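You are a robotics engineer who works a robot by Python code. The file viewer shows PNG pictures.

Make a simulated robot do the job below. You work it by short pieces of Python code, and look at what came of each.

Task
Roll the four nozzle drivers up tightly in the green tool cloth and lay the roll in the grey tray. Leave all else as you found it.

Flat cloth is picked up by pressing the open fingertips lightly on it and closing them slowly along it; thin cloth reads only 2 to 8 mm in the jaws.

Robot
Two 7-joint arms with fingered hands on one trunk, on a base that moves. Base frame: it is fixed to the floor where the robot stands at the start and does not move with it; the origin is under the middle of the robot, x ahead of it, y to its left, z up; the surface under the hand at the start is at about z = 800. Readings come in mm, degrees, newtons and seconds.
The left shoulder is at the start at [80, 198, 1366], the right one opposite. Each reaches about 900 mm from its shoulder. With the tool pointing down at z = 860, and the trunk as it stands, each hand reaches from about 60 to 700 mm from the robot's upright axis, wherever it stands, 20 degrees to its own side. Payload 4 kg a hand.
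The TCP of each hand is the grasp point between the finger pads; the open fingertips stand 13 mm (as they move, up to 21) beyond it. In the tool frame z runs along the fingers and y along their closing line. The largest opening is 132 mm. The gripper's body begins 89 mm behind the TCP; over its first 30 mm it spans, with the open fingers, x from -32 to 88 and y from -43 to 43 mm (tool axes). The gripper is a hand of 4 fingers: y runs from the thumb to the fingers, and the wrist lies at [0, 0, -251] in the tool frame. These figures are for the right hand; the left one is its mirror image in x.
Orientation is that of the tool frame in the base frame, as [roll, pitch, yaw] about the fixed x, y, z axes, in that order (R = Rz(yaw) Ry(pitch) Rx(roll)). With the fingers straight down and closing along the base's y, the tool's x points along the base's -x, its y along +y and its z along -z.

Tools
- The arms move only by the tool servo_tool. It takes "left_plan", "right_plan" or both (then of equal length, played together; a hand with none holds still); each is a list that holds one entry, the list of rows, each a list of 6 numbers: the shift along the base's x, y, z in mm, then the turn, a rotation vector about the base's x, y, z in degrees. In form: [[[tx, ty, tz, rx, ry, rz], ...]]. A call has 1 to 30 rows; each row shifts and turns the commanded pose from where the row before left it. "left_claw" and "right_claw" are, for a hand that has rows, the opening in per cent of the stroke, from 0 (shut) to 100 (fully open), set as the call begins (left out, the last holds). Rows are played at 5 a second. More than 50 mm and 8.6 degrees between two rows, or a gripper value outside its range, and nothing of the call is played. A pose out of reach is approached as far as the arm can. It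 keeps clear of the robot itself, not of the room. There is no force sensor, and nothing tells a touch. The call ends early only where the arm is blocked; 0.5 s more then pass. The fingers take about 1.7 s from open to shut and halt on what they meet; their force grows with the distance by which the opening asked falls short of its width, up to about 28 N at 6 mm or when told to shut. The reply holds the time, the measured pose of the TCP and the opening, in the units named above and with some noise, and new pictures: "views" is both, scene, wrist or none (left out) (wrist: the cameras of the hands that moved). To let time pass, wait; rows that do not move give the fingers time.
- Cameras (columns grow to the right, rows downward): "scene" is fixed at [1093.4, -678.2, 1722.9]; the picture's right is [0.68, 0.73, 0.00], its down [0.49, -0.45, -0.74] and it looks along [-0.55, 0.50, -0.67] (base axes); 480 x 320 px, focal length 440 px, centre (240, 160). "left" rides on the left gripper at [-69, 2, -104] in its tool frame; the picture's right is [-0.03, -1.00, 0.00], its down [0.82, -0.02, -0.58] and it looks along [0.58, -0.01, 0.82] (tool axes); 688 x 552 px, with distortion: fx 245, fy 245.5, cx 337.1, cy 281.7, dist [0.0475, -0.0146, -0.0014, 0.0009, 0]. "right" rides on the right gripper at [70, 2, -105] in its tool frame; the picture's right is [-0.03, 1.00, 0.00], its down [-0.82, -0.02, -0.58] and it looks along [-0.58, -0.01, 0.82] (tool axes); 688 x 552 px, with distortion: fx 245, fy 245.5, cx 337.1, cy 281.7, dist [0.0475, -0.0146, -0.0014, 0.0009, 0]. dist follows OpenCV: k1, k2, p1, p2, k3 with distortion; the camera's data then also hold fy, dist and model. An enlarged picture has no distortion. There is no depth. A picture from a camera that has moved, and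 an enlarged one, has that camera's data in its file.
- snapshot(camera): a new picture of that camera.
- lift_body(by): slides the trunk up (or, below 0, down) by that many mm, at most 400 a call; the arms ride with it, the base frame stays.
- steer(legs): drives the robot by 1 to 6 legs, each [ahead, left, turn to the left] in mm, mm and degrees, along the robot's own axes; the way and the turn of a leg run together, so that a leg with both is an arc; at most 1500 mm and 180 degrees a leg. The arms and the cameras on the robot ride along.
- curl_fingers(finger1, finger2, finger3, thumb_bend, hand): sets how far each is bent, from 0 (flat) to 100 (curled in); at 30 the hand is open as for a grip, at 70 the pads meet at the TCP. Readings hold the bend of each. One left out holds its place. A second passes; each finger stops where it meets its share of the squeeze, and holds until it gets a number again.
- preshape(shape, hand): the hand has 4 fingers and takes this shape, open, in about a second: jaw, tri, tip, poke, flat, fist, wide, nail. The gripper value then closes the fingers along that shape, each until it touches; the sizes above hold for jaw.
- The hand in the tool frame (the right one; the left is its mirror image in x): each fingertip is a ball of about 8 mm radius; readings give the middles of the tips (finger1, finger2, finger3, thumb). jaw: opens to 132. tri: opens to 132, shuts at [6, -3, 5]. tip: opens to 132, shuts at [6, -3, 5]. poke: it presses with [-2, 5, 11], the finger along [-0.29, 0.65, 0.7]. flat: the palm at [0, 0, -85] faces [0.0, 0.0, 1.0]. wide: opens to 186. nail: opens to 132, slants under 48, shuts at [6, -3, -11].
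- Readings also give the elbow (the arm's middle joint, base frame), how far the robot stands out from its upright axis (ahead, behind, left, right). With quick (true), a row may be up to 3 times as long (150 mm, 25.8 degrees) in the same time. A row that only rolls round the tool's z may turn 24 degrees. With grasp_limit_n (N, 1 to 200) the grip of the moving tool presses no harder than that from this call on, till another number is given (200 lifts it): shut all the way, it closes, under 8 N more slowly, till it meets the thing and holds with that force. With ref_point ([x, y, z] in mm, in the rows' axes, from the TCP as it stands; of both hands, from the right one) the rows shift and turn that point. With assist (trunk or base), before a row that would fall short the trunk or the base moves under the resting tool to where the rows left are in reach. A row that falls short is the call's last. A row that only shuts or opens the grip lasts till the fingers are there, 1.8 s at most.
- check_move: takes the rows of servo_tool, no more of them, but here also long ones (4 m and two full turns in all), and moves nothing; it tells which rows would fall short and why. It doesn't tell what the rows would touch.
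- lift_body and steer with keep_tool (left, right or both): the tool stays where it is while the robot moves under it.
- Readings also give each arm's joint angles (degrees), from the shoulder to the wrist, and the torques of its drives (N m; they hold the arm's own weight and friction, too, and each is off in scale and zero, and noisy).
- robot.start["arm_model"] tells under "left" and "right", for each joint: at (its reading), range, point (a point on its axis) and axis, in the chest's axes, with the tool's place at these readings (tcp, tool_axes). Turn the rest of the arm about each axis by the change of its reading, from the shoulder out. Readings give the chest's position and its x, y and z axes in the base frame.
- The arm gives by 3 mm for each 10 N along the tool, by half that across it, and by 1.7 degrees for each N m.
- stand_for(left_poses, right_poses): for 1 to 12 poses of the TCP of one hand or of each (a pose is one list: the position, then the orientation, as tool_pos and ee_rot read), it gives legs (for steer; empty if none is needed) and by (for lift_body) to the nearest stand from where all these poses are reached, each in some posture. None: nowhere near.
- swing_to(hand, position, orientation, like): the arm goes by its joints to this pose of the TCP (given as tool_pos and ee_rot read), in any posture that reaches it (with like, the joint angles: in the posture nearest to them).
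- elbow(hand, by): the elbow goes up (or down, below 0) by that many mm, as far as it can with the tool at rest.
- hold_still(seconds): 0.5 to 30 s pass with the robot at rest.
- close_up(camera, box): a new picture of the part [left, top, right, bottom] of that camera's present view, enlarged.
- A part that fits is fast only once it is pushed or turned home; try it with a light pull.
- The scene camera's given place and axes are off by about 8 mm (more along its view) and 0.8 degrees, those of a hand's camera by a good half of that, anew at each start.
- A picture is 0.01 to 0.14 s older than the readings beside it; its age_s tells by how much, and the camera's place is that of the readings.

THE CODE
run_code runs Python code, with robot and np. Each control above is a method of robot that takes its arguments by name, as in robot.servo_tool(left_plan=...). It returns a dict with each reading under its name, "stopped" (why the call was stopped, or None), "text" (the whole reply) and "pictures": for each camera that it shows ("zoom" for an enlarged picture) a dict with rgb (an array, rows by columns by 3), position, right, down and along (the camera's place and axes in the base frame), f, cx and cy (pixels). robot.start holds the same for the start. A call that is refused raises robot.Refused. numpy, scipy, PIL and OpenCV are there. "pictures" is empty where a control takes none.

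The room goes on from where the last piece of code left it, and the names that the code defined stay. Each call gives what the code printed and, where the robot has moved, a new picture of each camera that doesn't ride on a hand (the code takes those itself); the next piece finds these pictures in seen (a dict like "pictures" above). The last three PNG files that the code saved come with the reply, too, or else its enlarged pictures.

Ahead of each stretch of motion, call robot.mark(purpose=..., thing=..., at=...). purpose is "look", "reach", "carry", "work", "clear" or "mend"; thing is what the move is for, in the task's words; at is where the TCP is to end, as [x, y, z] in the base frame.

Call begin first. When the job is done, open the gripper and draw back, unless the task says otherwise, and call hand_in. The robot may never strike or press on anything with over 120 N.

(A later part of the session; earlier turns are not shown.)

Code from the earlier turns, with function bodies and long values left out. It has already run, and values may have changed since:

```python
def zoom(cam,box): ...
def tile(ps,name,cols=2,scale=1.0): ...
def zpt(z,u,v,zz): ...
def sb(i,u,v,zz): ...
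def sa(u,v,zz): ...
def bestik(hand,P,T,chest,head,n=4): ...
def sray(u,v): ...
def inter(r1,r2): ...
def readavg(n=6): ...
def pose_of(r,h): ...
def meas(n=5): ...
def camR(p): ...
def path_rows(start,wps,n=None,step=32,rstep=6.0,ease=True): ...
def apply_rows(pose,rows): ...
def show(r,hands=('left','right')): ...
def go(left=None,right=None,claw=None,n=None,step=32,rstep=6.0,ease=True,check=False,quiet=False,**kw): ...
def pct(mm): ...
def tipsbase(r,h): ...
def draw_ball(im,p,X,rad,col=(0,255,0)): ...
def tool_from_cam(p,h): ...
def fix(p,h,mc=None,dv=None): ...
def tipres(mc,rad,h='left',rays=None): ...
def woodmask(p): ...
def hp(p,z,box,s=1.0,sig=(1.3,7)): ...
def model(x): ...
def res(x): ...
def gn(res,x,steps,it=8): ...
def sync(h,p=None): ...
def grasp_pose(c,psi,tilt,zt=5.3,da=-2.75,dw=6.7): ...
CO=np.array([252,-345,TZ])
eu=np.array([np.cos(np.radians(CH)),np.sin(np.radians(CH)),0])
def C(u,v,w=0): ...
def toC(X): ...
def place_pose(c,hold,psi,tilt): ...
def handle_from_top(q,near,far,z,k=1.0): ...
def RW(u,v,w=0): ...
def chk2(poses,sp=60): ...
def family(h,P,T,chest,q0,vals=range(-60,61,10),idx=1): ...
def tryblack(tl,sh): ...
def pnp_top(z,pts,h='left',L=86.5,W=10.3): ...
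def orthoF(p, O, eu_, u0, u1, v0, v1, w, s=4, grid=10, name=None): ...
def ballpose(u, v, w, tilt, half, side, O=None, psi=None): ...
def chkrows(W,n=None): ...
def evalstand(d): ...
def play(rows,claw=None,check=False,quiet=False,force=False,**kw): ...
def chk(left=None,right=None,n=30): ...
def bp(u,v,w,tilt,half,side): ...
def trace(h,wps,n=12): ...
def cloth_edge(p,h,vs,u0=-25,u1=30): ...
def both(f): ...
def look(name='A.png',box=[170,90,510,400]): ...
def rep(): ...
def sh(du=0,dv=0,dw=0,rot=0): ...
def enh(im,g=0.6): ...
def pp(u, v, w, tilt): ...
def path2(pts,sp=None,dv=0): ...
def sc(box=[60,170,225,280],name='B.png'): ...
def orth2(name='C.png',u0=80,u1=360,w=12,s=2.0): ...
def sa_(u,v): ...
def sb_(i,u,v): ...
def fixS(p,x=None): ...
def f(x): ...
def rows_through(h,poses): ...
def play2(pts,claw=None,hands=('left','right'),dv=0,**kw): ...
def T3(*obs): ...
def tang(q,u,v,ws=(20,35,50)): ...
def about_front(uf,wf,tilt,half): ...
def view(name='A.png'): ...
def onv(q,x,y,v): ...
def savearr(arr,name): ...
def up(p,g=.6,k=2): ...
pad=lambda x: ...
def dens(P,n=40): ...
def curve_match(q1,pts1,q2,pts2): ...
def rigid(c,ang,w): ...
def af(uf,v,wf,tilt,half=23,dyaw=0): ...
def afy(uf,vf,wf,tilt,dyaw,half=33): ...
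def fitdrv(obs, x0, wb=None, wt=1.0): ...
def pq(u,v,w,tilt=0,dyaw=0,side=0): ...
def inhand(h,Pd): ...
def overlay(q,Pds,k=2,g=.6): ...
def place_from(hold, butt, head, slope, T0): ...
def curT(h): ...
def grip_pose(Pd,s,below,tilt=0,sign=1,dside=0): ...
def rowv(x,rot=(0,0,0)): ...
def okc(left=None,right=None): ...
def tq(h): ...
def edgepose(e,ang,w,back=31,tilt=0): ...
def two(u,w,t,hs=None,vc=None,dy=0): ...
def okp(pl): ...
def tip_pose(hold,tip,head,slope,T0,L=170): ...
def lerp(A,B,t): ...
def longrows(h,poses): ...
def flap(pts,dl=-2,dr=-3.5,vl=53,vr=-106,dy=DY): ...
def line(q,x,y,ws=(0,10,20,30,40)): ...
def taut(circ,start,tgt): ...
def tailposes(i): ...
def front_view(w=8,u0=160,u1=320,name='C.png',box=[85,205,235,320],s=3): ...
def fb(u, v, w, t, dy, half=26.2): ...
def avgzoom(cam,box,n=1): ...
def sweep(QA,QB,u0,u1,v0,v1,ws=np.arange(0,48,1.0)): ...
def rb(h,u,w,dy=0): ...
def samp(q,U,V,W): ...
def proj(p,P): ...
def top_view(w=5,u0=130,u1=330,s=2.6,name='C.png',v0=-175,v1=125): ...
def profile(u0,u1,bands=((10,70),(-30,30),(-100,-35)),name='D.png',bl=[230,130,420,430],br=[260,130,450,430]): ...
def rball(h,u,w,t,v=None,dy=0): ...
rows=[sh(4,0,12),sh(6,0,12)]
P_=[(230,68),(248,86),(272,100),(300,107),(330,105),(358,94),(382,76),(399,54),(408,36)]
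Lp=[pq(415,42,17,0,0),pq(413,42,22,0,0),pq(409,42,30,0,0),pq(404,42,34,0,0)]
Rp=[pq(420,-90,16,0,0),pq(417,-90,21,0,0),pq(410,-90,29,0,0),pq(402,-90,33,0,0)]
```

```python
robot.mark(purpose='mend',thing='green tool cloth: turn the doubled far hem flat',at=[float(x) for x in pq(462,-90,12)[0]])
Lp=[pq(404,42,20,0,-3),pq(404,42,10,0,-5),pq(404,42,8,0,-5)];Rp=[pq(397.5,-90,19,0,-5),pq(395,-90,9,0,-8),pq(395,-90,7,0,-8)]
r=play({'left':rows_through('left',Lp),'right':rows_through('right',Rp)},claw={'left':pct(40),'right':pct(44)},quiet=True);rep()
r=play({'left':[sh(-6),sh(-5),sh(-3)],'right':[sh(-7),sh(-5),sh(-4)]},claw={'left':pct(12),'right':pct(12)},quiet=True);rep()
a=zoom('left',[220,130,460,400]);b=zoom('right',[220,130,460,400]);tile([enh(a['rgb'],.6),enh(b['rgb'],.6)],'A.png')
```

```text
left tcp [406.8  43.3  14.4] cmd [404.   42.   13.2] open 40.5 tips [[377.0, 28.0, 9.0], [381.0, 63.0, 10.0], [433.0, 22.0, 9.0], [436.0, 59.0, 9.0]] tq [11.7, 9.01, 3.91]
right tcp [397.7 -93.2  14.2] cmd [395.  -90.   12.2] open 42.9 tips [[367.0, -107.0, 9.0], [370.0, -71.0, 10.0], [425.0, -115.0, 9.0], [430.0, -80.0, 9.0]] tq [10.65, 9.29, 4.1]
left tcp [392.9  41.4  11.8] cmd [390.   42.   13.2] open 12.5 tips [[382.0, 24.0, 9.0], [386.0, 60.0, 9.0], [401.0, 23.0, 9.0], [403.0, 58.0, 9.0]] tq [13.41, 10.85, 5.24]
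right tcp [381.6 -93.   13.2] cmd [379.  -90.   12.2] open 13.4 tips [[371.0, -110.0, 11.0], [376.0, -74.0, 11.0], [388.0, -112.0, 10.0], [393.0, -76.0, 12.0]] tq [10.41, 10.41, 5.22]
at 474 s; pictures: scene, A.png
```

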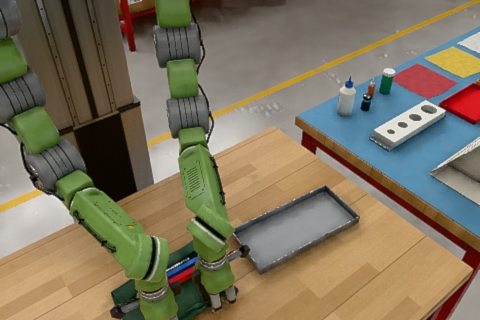

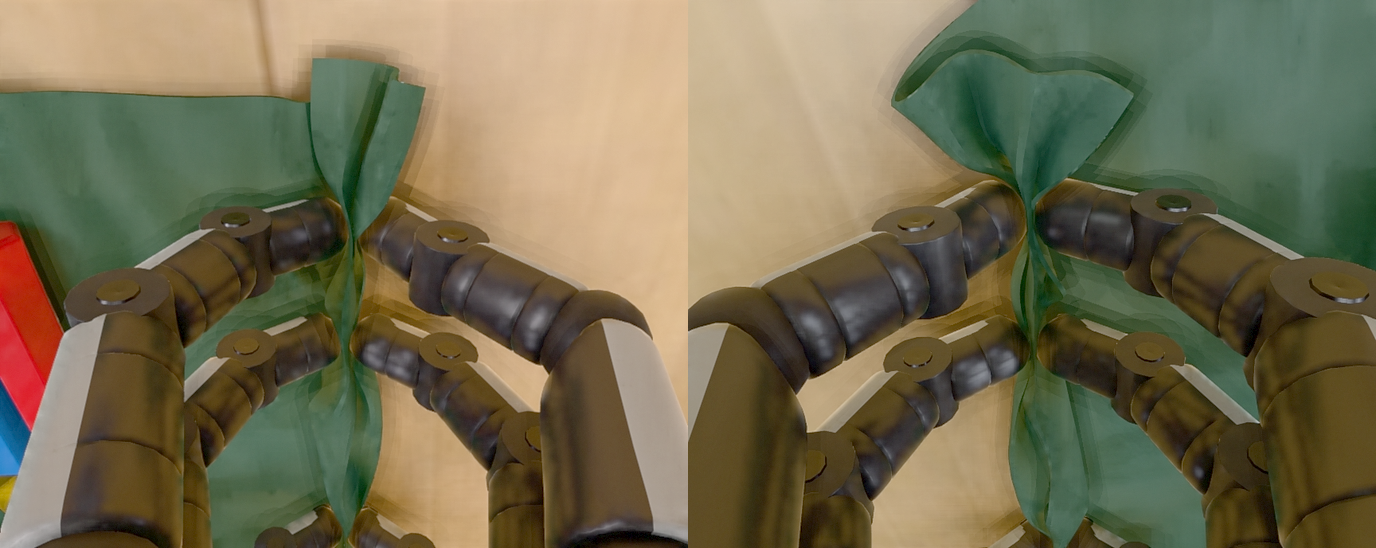

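```python
Lp=[pq(391,42,11.5,0,-5),pq(395,42,13,0,-5),pq(404,42,13,0,-4),pq(415,42,13,0,-3),pq(426,42,13,0,-2)]
Rp=[pq(380,-90,10.5,0,-8),pq(385,-90,12,0,-8),pq(395,-90,12,0,-7),pq(407,-90,12,0,-5),pq(419,-90,12,0,-4)]
r=play({'left':rows_through('left',Lp),'right':rows_through('right',Rp)},claw={'left':pct(18),'right':pct(18)},quiet=True);rep()
a=zoom('left',[200,110,480,420]);b=zoom('right',[200,110,480,420]);tile([enh(a['rgb'],.6),enh(b['rgb'],.6)],'A.png')
```

```text
left tcp [427.9  41.8  16.9] cmd [426.   42.   18.2] open 17.4 tips [[410.0, 24.0, 13.0], [412.0, 61.0, 12.0], [444.0, 23.0, 12.0], [445.0, 59.0, 12.0]] tq [15.86, 11.53, 5.05]
right tcp [420.1 -91.7  17.8] cmd [419.  -90.   17.2] open 19.0 tips [[402.0, -108.0, 12.0], [405.0, -73.0, 13.0], [435.0, -110.0, 13.0], [438.0, -74.0, 13.0]] tq [12.6, 10.79, 5.28]
at 476 s; pictures: scene, A.png
```

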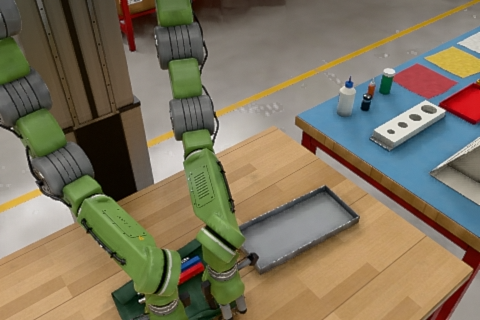

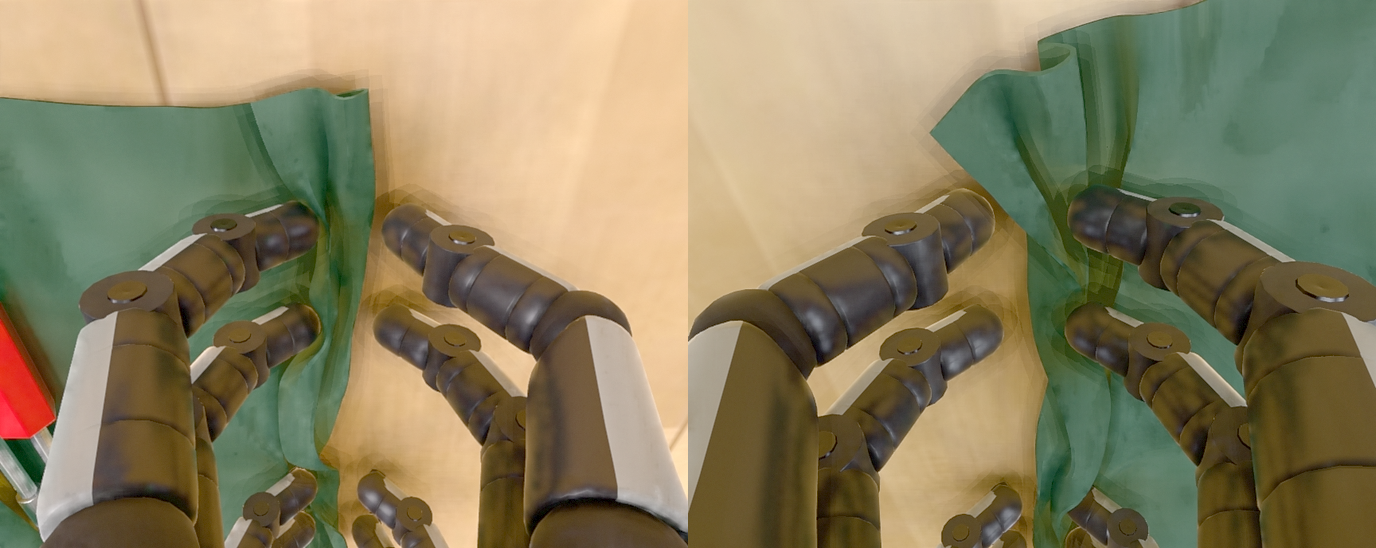

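```python
Lp=[pq(437,42,13,0,-1),pq(449,42,13,-1,0),pq(461,42,13,-2,0),pq(472,42,13.3,-3,0),pq(480,42,14,-4,0)]
Rp=[pq(431,-90,12,0,-3),pq(444,-90,12,-1,-2),pq(457,-90,12,-2,-1),pq(470,-90,12.3,-3,0),pq(479,-90,13,-4,0)]
r=play({'left':rows_through('left',Lp),'right':rows_through('right',Rp)},quiet=True);rep()
a,b=view()
```

```text
left tcp [482.   42.7  17.6] cmd [479.6  42.   19.2] open 17.8 tips [[465.0, 25.0, 12.0], [465.0, 61.0, 12.0], [499.0, 25.0, 14.0], [499.0, 61.0, 14.0]] tq [16.85, 12.24, 5.32]
right tcp [481.8 -91.9  20.8] cmd [478.6 -90.   18.2] open 18.9 tips [[465.0, -109.0, 14.0], [466.0, -74.0, 15.0], [499.0, -110.0, 17.0], [499.0, -74.0, 17.0]] tq [15.26, 11.91, 5.47]
at 478 s; pictures: scene, A.png
```

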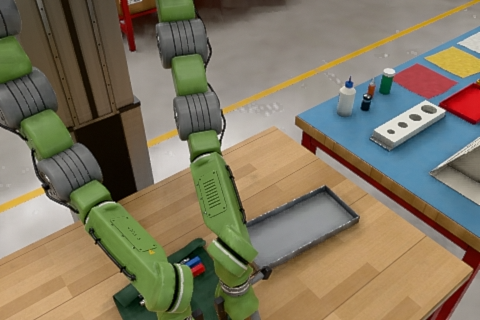

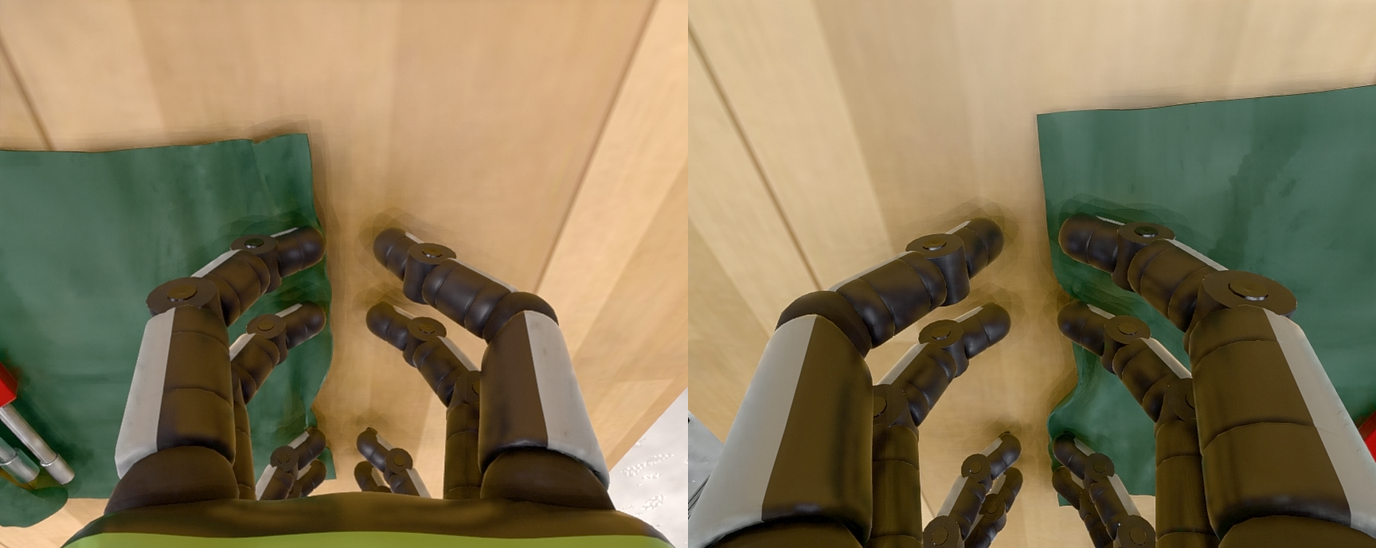

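```python
robot.mark(purpose='mend',thing='green tool cloth: open the near flap',at=[float(x) for x in pq(240,-90,55)[0]])
r=go(left=[pq(481,42,30,-4,0),pq(455,42,62,-3,0),pq(330,42,70,0,0),pq(250,42,58,0,0)],right=[pq(480,-90,30,-4,0),pq(454,-90,61,-3,0),pq(330,-90,69,0,0),pq(248,-90,56,0,0)],claw={'left':pct(40),'right':pct(40)},quiet=True,step=32);rep()
a,b=view();z=sc([95,215,260,320]);Lf,Rf=top_view(10,190,330,s=3.2);profile(205,300,bands=((30,70),(-25,25),(-100,-45)),bl=[240,100,440,430],br=[240,100,440,430])
```

```text
left tcp [250.7  41.1  63.7] cmd [250.   42.   63.2] open 39.4 tips [[223.0, 23.0, 58.0], [223.0, 59.0, 59.0], [279.0, 23.0, 59.0], [279.0, 59.0, 59.0]] tq [7.1, 10.21, 5.55]
right tcp [252.5 -89.5  65.3] cmd [248.  -90.   61.2] open 39.5 tips [[225.0, -108.0, 60.0], [225.0, -72.0, 59.0], [281.0, -108.0, 61.0], [281.0, -72.0, 61.0]] tq [4.59, 9.71, 4.71]
30 70 [(223, 36), (228, 16), (233, 17), (258, 51), (263, 12), (268, 10), (273, 13), (278, 36), (283, 46), (288, 25), (293, 32), (298, 32)]
-25 25 [(208, 37), (213, 36), (233, 21), (238, 22), (243, 23), (248, 25), (253, 24), (263, 24), (273, 13), (283, 5), (293, 0)]
-100 -45 [(218, 38), (223, 38), (228, 7), (233, 11), (238, 13), (253, 22), (263, 25), (268, 26), (273, 8)]
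at 481 s; pictures: scene, B.png, C.png, D.png
```

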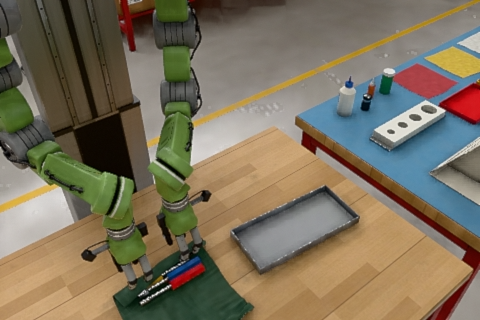

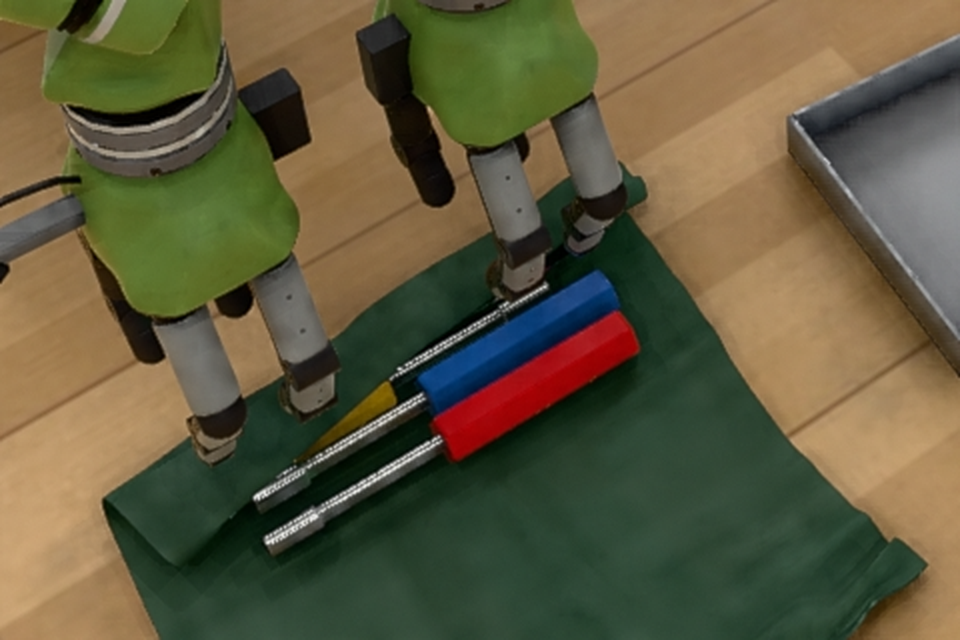

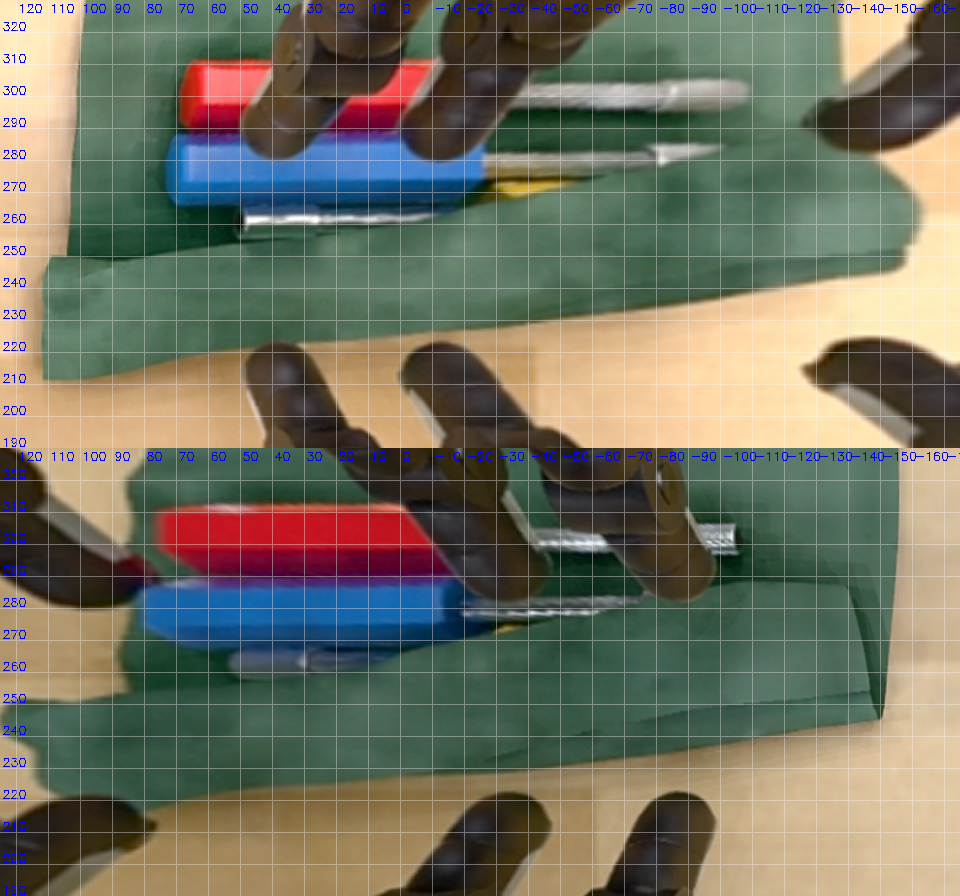

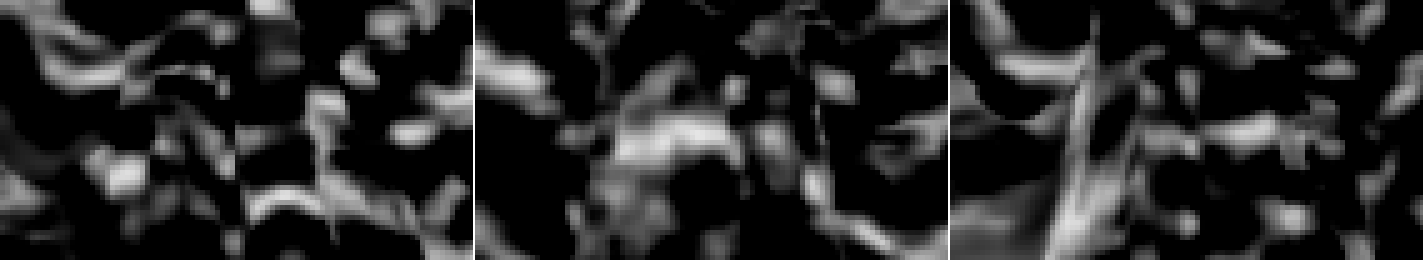

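```python
def fball(h,u,w,half=28.0,t=0,v=None,dy=0):
    v=(42 if h=='left' else -90) if v is None else v
    du,dw=(-1.2,0.3) if h=='left' else (-3.3,-1.5)
    return pq(u+du-half*np.cos(np.radians(t)),v,w+dw+half*np.sin(np.radians(t)),t,dy)
Lq=[(271,46,4),(266,33,8),(263,29,12),(256,30.5,12),(246,31,12),(236,30.5,12),(226,27,12),(217,20,10),(207,15,8),(196,14,6)]
Rq=[(291,46,4),(296,32,8),(294,25.5,12),(282,28,12),(270,31.5,12),(255,31,12),(240,27,12),(226,20,10),(213,15,8),(200,14,6)]
r=play({'left':rows_through('left',[fball('left',u,w,t=t) for u,w,t in Lq]),'right':rows_through('right',[fball('right',u,w,t=t) for u,w,t in Rq])},quiet=True);rep()
a,b=view();z=sc([85,205,235,305])
```

```text
left tcp [169.1  43.8  24. ] cmd [167.5  42.   22.4] open 39.8 tips [[141.0, 26.0, 21.0], [141.0, 62.0, 22.0], [197.0, 26.0, 16.0], [197.0, 62.0, 16.0]] tq [4.05, 9.06, 5.93]
right tcp [172.2 -91.9  22.1] cmd [169.4 -90.   20.6] open 39.5 tips [[144.0, -110.0, 20.0], [144.0, -74.0, 19.0], [200.0, -110.0, 15.0], [200.0, -74.0, 15.0]] tq [2.07, 7.1, 4.98]
at 483 s; pictures: scene, A.png, B.png
```

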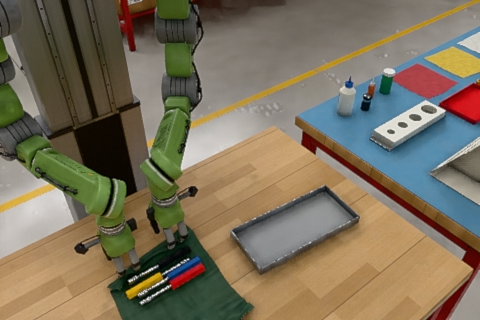

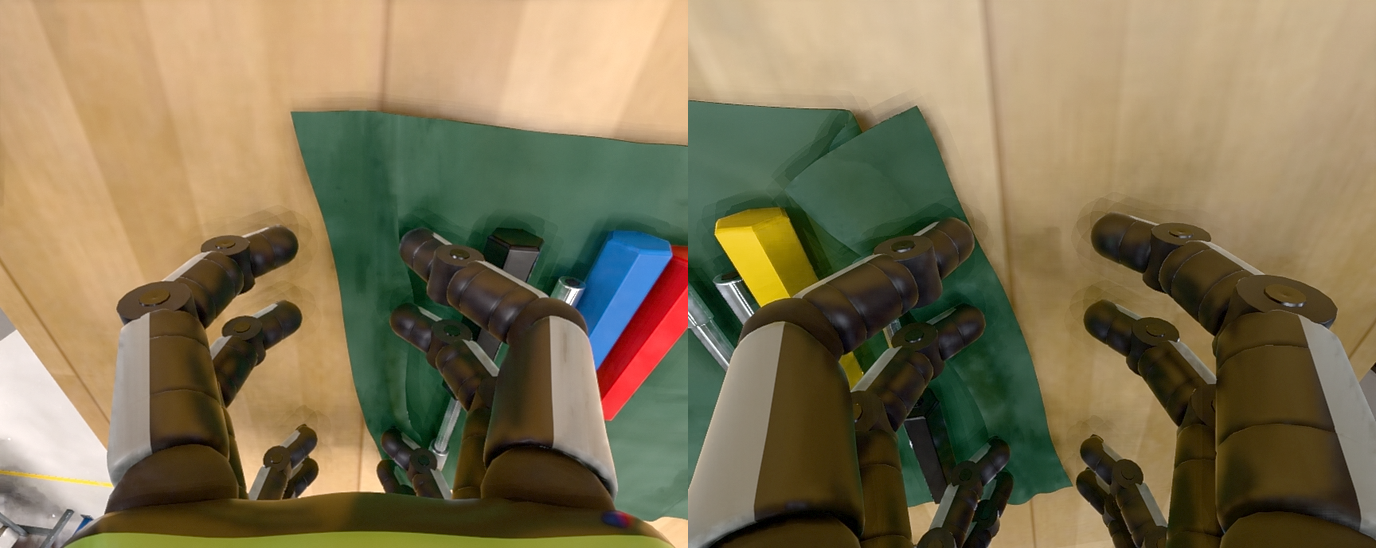

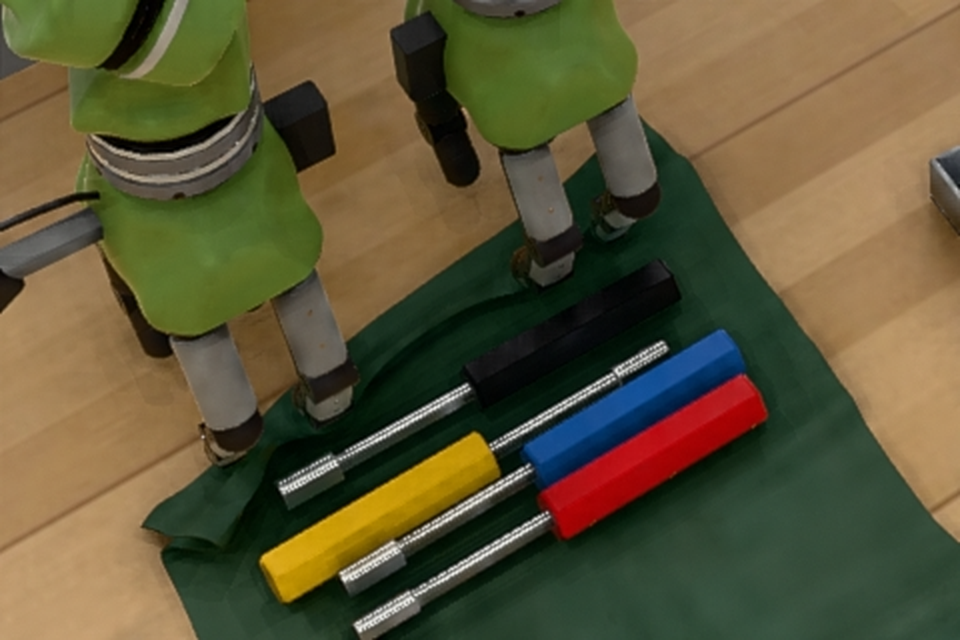

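```python
Lf,Rf,S=front_view(3,135,265,s=3.2,box=[85,205,235,305])
```

```text
at 483 s; pictures: C.png
```

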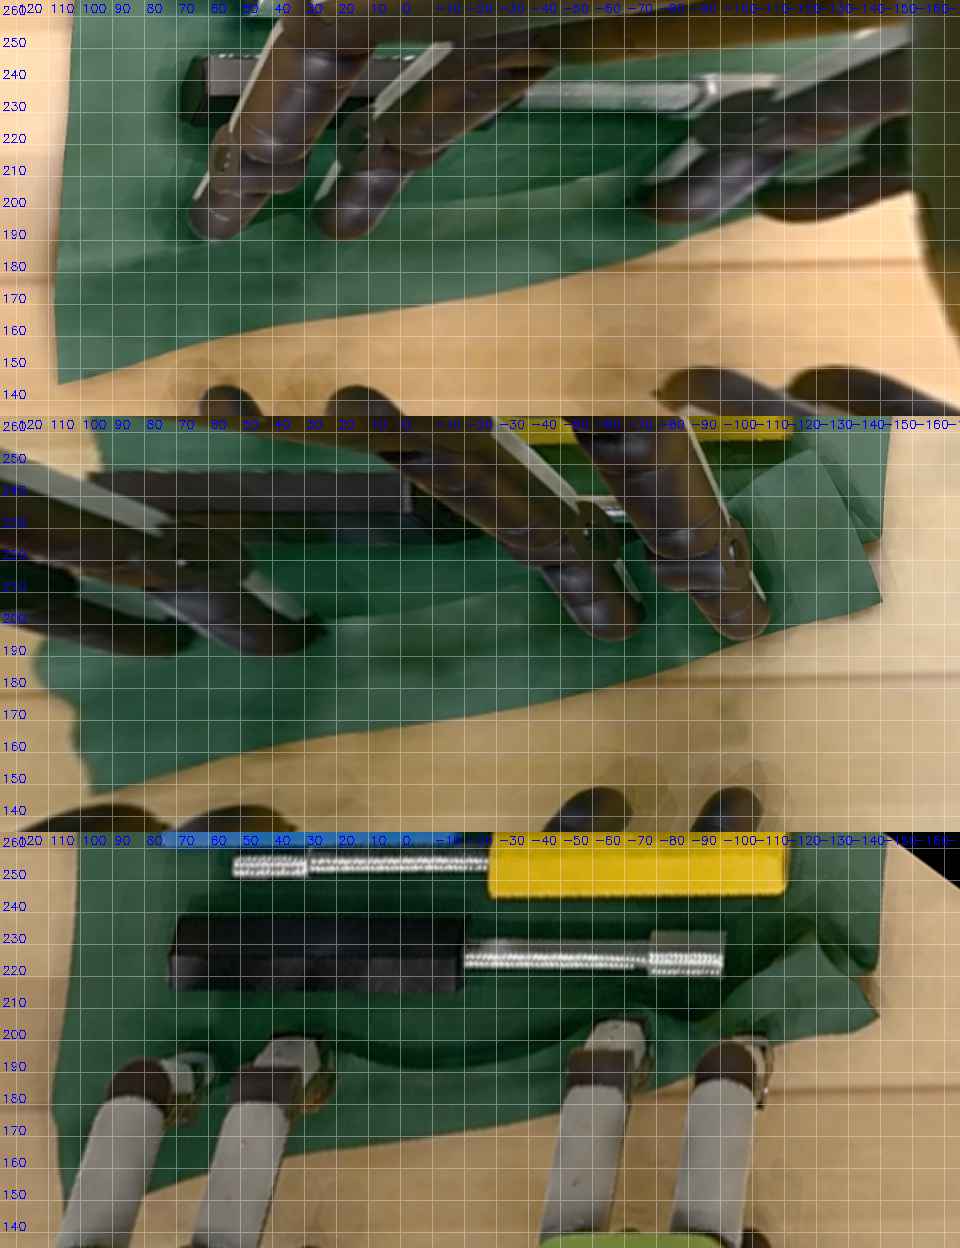

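```python
Lq=[(182,17,6,4),(170,15,6,9),(166.5,8,6,11),(162,7.5,6,8),(157,7.5,6,5),(153,7.5,6,3),(151,7.5,6,1.5),(150.5,7.5,6,1)]
Rq=[(198,17,6,5),(195.5,15,6,11),(194.5,9,6,16),(186,8,6,13),(175,8,6,9),(164,8,6,5),(155,8,6,2),(151,8,6,1)]
r=play({'left':rows_through('left',[fball('left',u,w,t=t,dy=d) for u,w,t,d in Lq]),'right':rows_through('right',[fball('right',u,w,t=t,dy=d,v=-92-28*np.sin(np.radians(d))) for u,w,t,d in Rq])},quiet=True);rep()
a,b=view();z=sc([85,205,255,320])
```

```text
left tcp [124.   41.5  18.2] cmd [122.   42.   15.9] open 40.1 tips [[96.0, 23.0, 15.0], [95.0, 59.0, 16.0], [152.0, 24.0, 10.0], [151.0, 60.0, 11.0]] tq [2.12, 6.88, 4.23]
right tcp [124.5 -92.6  18. ] cmd [120.4 -92.5  14.6] open 39.9 tips [[97.0, -112.0, 15.0], [96.0, -75.0, 15.0], [152.0, -111.0, 10.0], [152.0, -74.0, 11.0]] tq [-1.68, 5.68, 4.27]
at 485 s; pictures: scene, A.png, B.png
```

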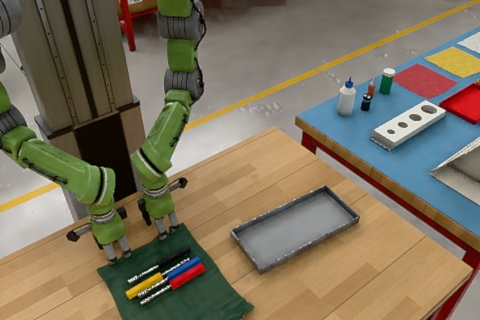

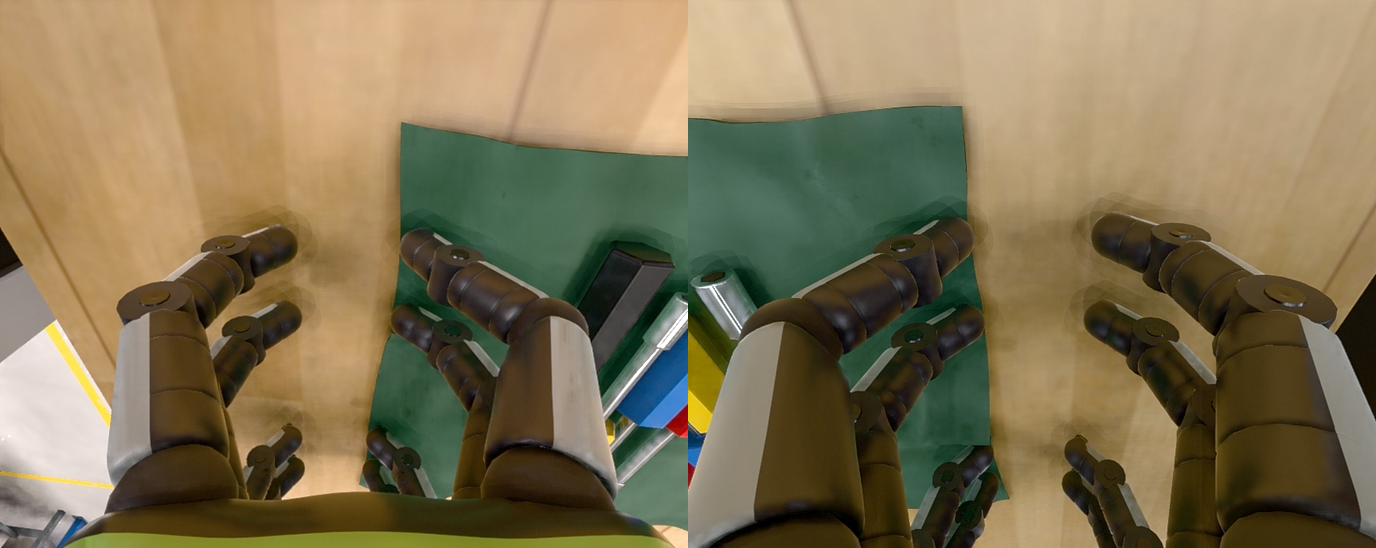

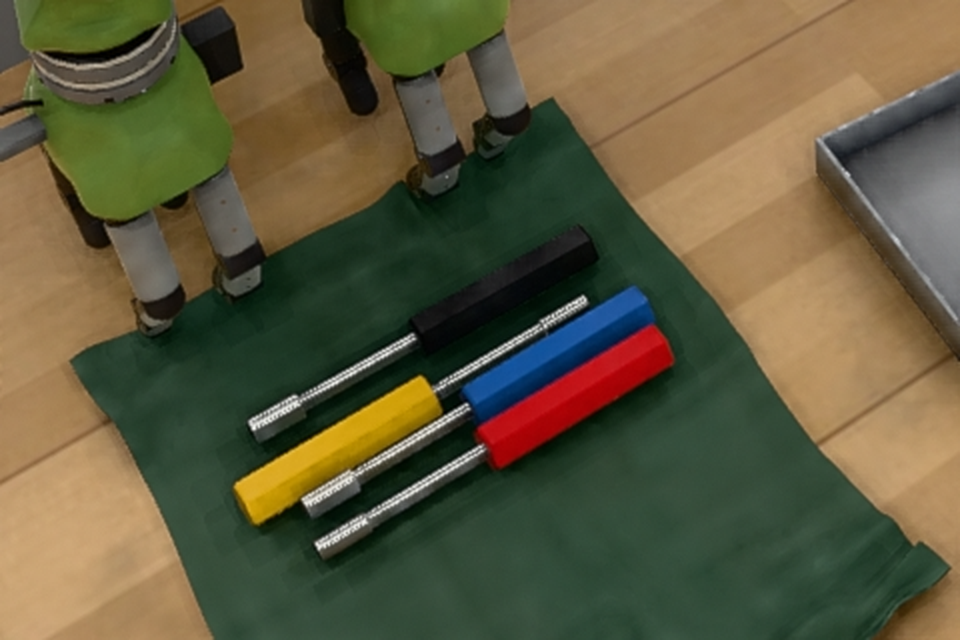

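```python
S=fixS(zoom('scene',[115,232,215,312]))
savearr(enh(orthoF(S,CO,eu,210,325,-135,90,10.5,s=5.5,grid=10),.8),'C.png')
```

```text
at 485 s; pictures: C.png
```

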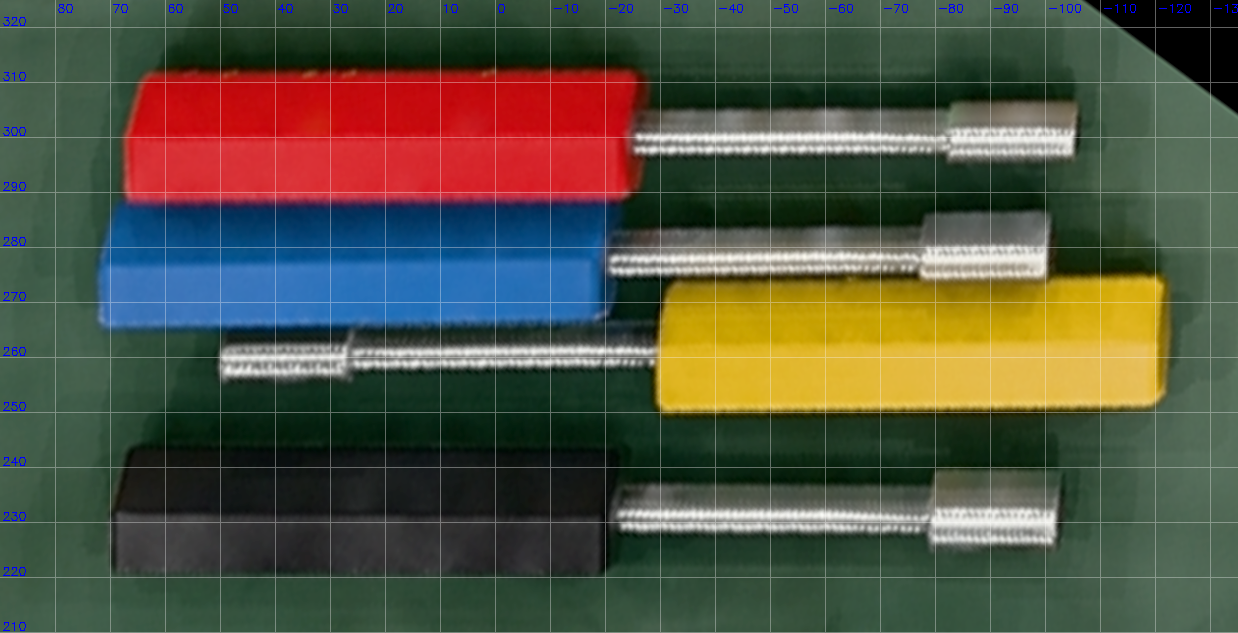

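```python
def rball2(h,u,w,half=28.0,t=0,v=None,dy=0):
    du,dw=(-1.5,0.3) if h=='left' else (-3.3,-1.5)
    return pq(u+du+half*np.cos(np.radians(t)),v,w+dw-half*np.sin(np.radians(t)),t,dy)
robot.mark(purpose='mend',thing='red nozzle driver: roll it forward to make a slot for yellow',at=[float(x) for x in rball2('left',311,29,v=25)[0]])
r=go(left=[fball('left',150.5,22,t=6,dy=1),pq(170,38,50,3,0),pq(270,28,55,0,0),rball2('left',290,40,v=25),rball2('left',291,27,v=25)],
     right=[fball('right',151,22,t=6,dy=1,v=-92.5),pq(150,-96,46,5,0),pq(190,-98,52,5,0),fball('right',255,50,t=5,v=-96)],quiet=True,step=28);rep()
Lq=[(297,27.6),(304,28.4),(311,28.6),(313,33),(311,44)]
r=play({'left':rows_through('left',[rball2('left',u,w,v=25) for u,w in Lq])},quiet=True);rep();Lf,Rf=top_view(10.5,210,335,s=3.4)
```

```text
left tcp [317.8  26.7  32.6] cmd [317.5  25.   32.5] open 39.9 tips [[290.0, 9.0, 27.0], [290.0, 45.0, 28.0], [346.0, 9.0, 27.0], [346.0, 45.0, 28.0]] tq [10.91, 10.81, 5.79]
right tcp [228.6 -97.6  57.1] cmd [224.3 -96.   56.1] open 40.1 tips [[200.0, -116.0, 54.0], [200.0, -80.0, 54.0], [256.0, -115.0, 51.0], [256.0, -80.0, 50.0]] tq [3.68, 9.02, 5.28]
left tcp [340.7  26.3  48.8] cmd [337.5  25.   49.5] open 40.0 tips [[313.0, 8.0, 43.0], [313.0, 45.0, 44.0], [369.0, 8.0, 44.0], [369.0, 44.0, 44.0]] tq [11.48, 10.94, 5.56]
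right tcp [228.2 -97.6  57.2] cmd [224.3 -96.   56.1] open 40.1 tips [[200.0, -116.0, 54.0], [200.0, -80.0, 54.0], [256.0, -115.0, 51.0], [256.0, -79.0, 50.0]] tq [3.94, 9.04, 4.87]
at 489 s; pictures: scene, C.png
```

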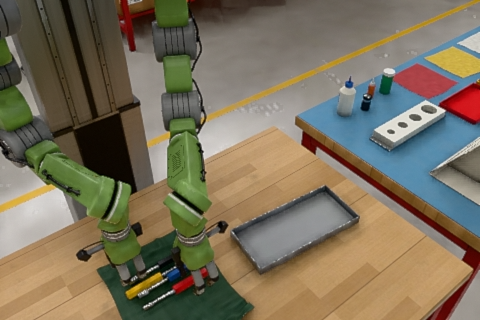

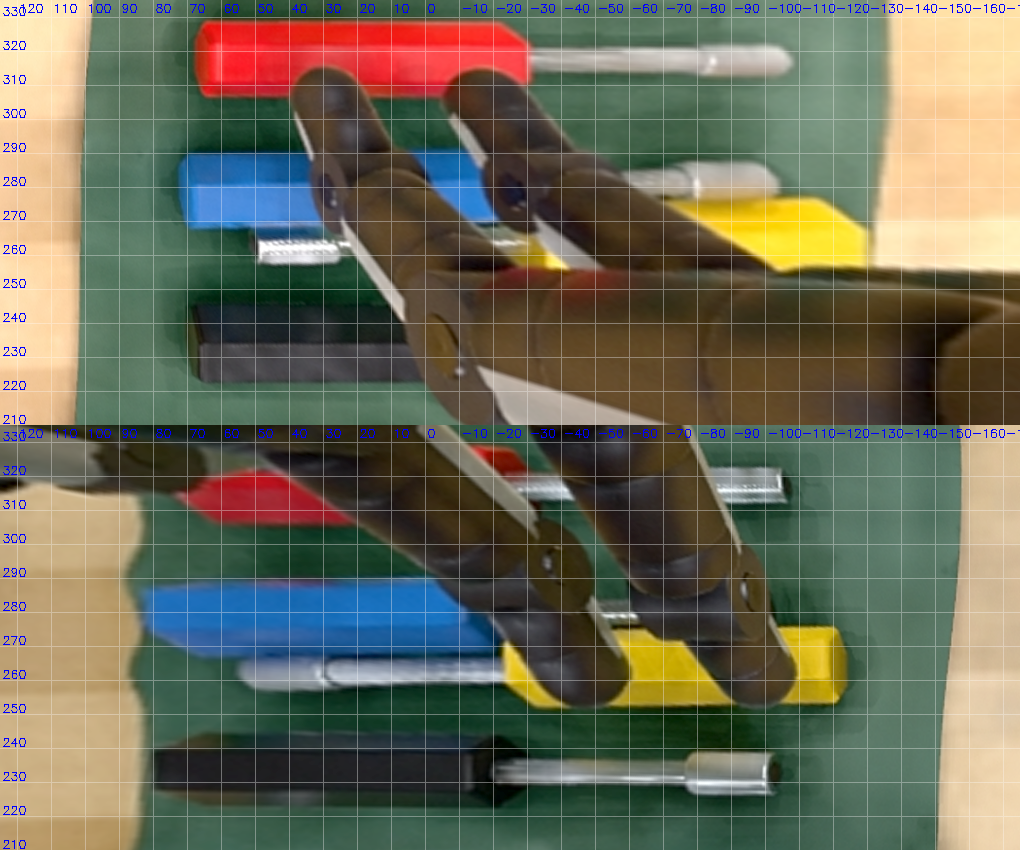

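```python
robot.mark(purpose='mend',thing='black and yellow nozzle drivers: roll them clear for picking',at=[float(x) for x in fball('right',238,28,v=-74)[0]])
r=go(left=[pq(300,34,52,2,0),fball('left',252,45,t=3,v=44),fball('left',244.5,26.3,t=3,v=44)],right=[fball('right',268,46,t=4,v=-82),fball('right',274,36,t=3,v=-75),fball('right',274.5,26,t=3,v=-74)],quiet=True,step=24);rep()
Q=[(-7,27.6),(-16,28.3),(-26,28.3),(-35,27.6),(-38,33),(-36,46)]
r=play({'left':rows_through('left',[fball('left',244.5+d,w,t=3,v=44) for d,w in Q]),'right':rows_through('right',[fball('right',274.5+d,w,t=3,v=-74) for d,w in Q])},quiet=True);rep();Lf,Rf,S=front_view(10.5,185,335,s=2.7,box=[100,222,225,315])
```

```text
left tcp [217.7  42.5  33.5] cmd [215.6  44.   33.3] open 40.0 tips [[189.0, 24.0, 29.0], [189.0, 61.0, 30.0], [246.0, 24.0, 27.0], [246.0, 61.0, 27.0]] tq [5.81, 8.95, 5.85]
right tcp [247.9 -75.8  33.3] cmd [243.5 -74.   31.2] open 40.1 tips [[220.0, -94.0, 29.0], [220.0, -58.0, 29.0], [275.0, -93.0, 28.0], [276.0, -58.0, 27.0]] tq [4.99, 9.22, 5.5]
left tcp [181.9  44.6  50.5] cmd [179.6  44.   53. ] open 40.0 tips [[154.0, 26.0, 46.0], [154.0, 63.0, 47.0], [210.0, 26.0, 44.0], [210.0, 63.0, 44.0]] tq [5.09, 8.94, 5.33]
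right tcp [210.4 -75.   54.7] cmd [207.5 -74.   51.2] open 40.1 tips [[182.0, -93.0, 51.0], [182.0, -57.0, 51.0], [238.0, -92.0, 49.0], [238.0, -57.0, 49.0]] tq [3.22, 9.09, 5.33]
at 493 s; pictures: scene, C.png
```

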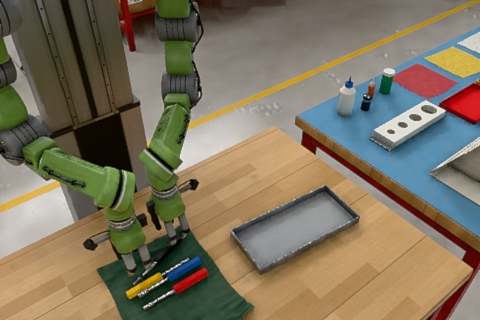

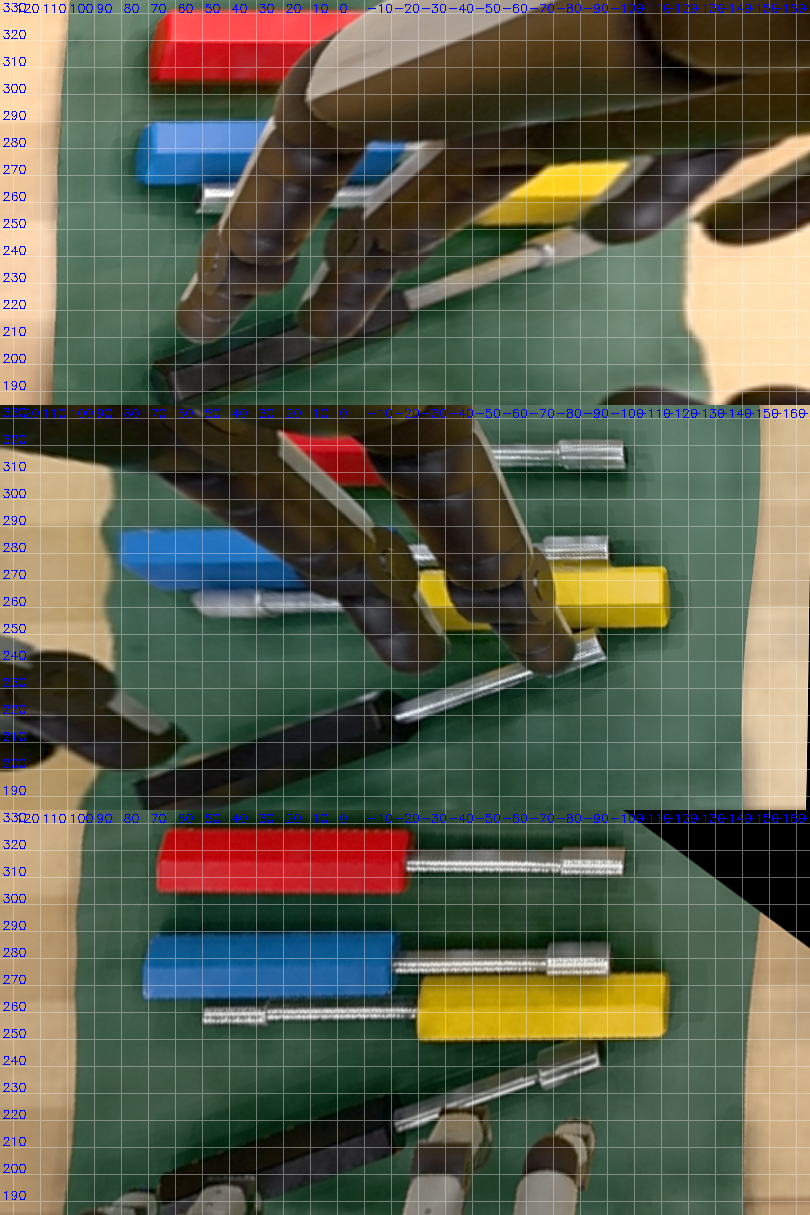

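```python
g=pq(209.4-1.8,10.5,8.8,0,18.3)
robot.mark(purpose='reach',thing='black nozzle driver',at=[float(x) for x in g[0]])
r=go(left=[pq(196,24,44,1,10),pq(207.6,10.5,30,0,18.3)],right=[fball('right',270,48,t=3,v=-108)],claw={'left':pct(29)},quiet=True,step=14,rstep=5);rep();a,b=view()
```

```text
left tcp [210.3  11.1  33.5] cmd [207.6  10.5  35.2] open 28.2 tips [[184.0, 22.0, 29.0], [194.0, -13.0, 29.0], [225.0, 35.0, 29.0], [236.0, 1.0, 28.0]] tq [6.39, 9.38, 5.75]
right tcp [ 241.8 -108.7   55. ] cmd [ 239.  -108.    53.2] open 40.1 tips [[214.0, -127.0, 51.0], [214.0, -91.0, 51.0], [269.0, -126.0, 50.0], [270.0, -91.0, 49.0]] tq [4.08, 9.28, 5.44]
at 495 s; pictures: scene, A.png
```

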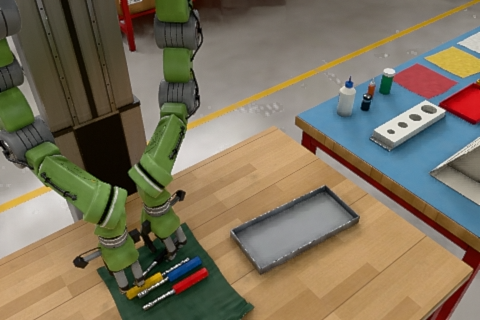

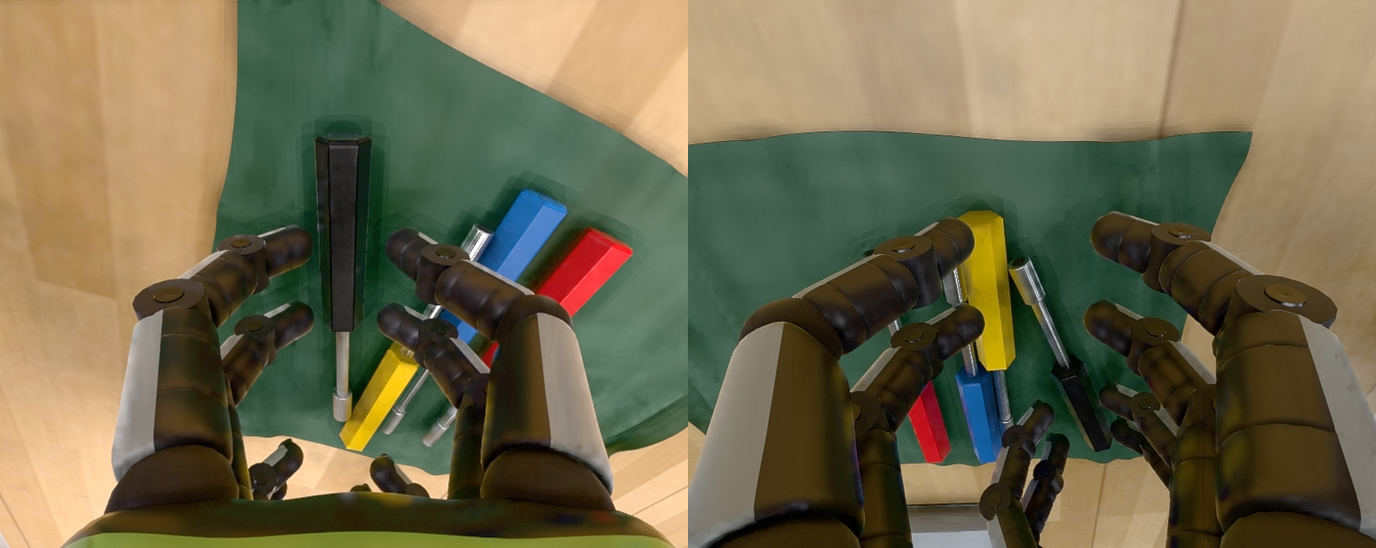

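```python
r=go(left=[pq(206.8,10.2,9.0,0,18.3)],n=3,quiet=True);rep()
r=play({'left':[[0]*6]*3},claw={'left':pct(12.5)},quiet=True,grasp_limit_n=15);rep()
robot.mark(purpose='carry',thing='black nozzle driver: hold it aside',at=[float(x) for x in pq(185,70,45,0,5)[0]])
r=play({'left':[sh(0,0,6),sh(0,0,12)]},quiet=True);rep();a,b=view()
```

```text
left tcp [210.4  10.7  15.3] cmd [206.8  10.2  14.2] open 28.3 tips [[184.0, 21.0, 10.0], [194.0, -14.0, 10.0], [226.0, 34.0, 10.0], [236.0, 1.0, 10.0]] tq [5.36, 8.52, 5.38]
right tcp [ 241.8 -108.6   55. ] cmd [ 239.  -108.    53.2] open 40.1 tips [[214.0, -127.0, 51.0], [214.0, -91.0, 51.0], [269.0, -126.0, 50.0], [270.0, -91.0, 49.0]] tq [4.79, 8.56, 4.82]
left tcp [210.3  10.7  15. ] cmd [206.8  10.2  14.2] open 16.4 tips [[190.0, 23.0, 10.0], [200.0, -12.0, 10.0], [219.0, 33.0, 10.0], [231.0, -2.0, 11.0]] tq [6.58, 8.31, 5.04]
right tcp [ 242.  -108.8   54.9] cmd [ 239.  -108.    53.2] open 40.1 tips [[214.0, -127.0, 51.0], [214.0, -91.0, 51.0], [270.0, -126.0, 49.0], [270.0, -91.0, 49.0]] tq [4.23, 9.03, 5.49]
left tcp [209.   12.1  30.4] cmd [206.8  10.2  32.2] open 15.9 tips [[188.0, 24.0, 26.0], [199.0, -10.0, 25.0], [218.0, 34.0, 26.0], [230.0, -0.0, 26.0]] tq [7.26, 9.9, 5.97]
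right tcp [ 241.9 -108.7   55. ] cmd [ 239.  -108.    53.2] open 40.1 tips [[214.0, -127.0, 51.0], [214.0, -91.0, 51.0], [269.0, -126.0, 50.0], [270.0, -91.0, 49.0]] tq [3.82, 9.19, 5.27]
at 498 s; pictures: scene, A.png
```

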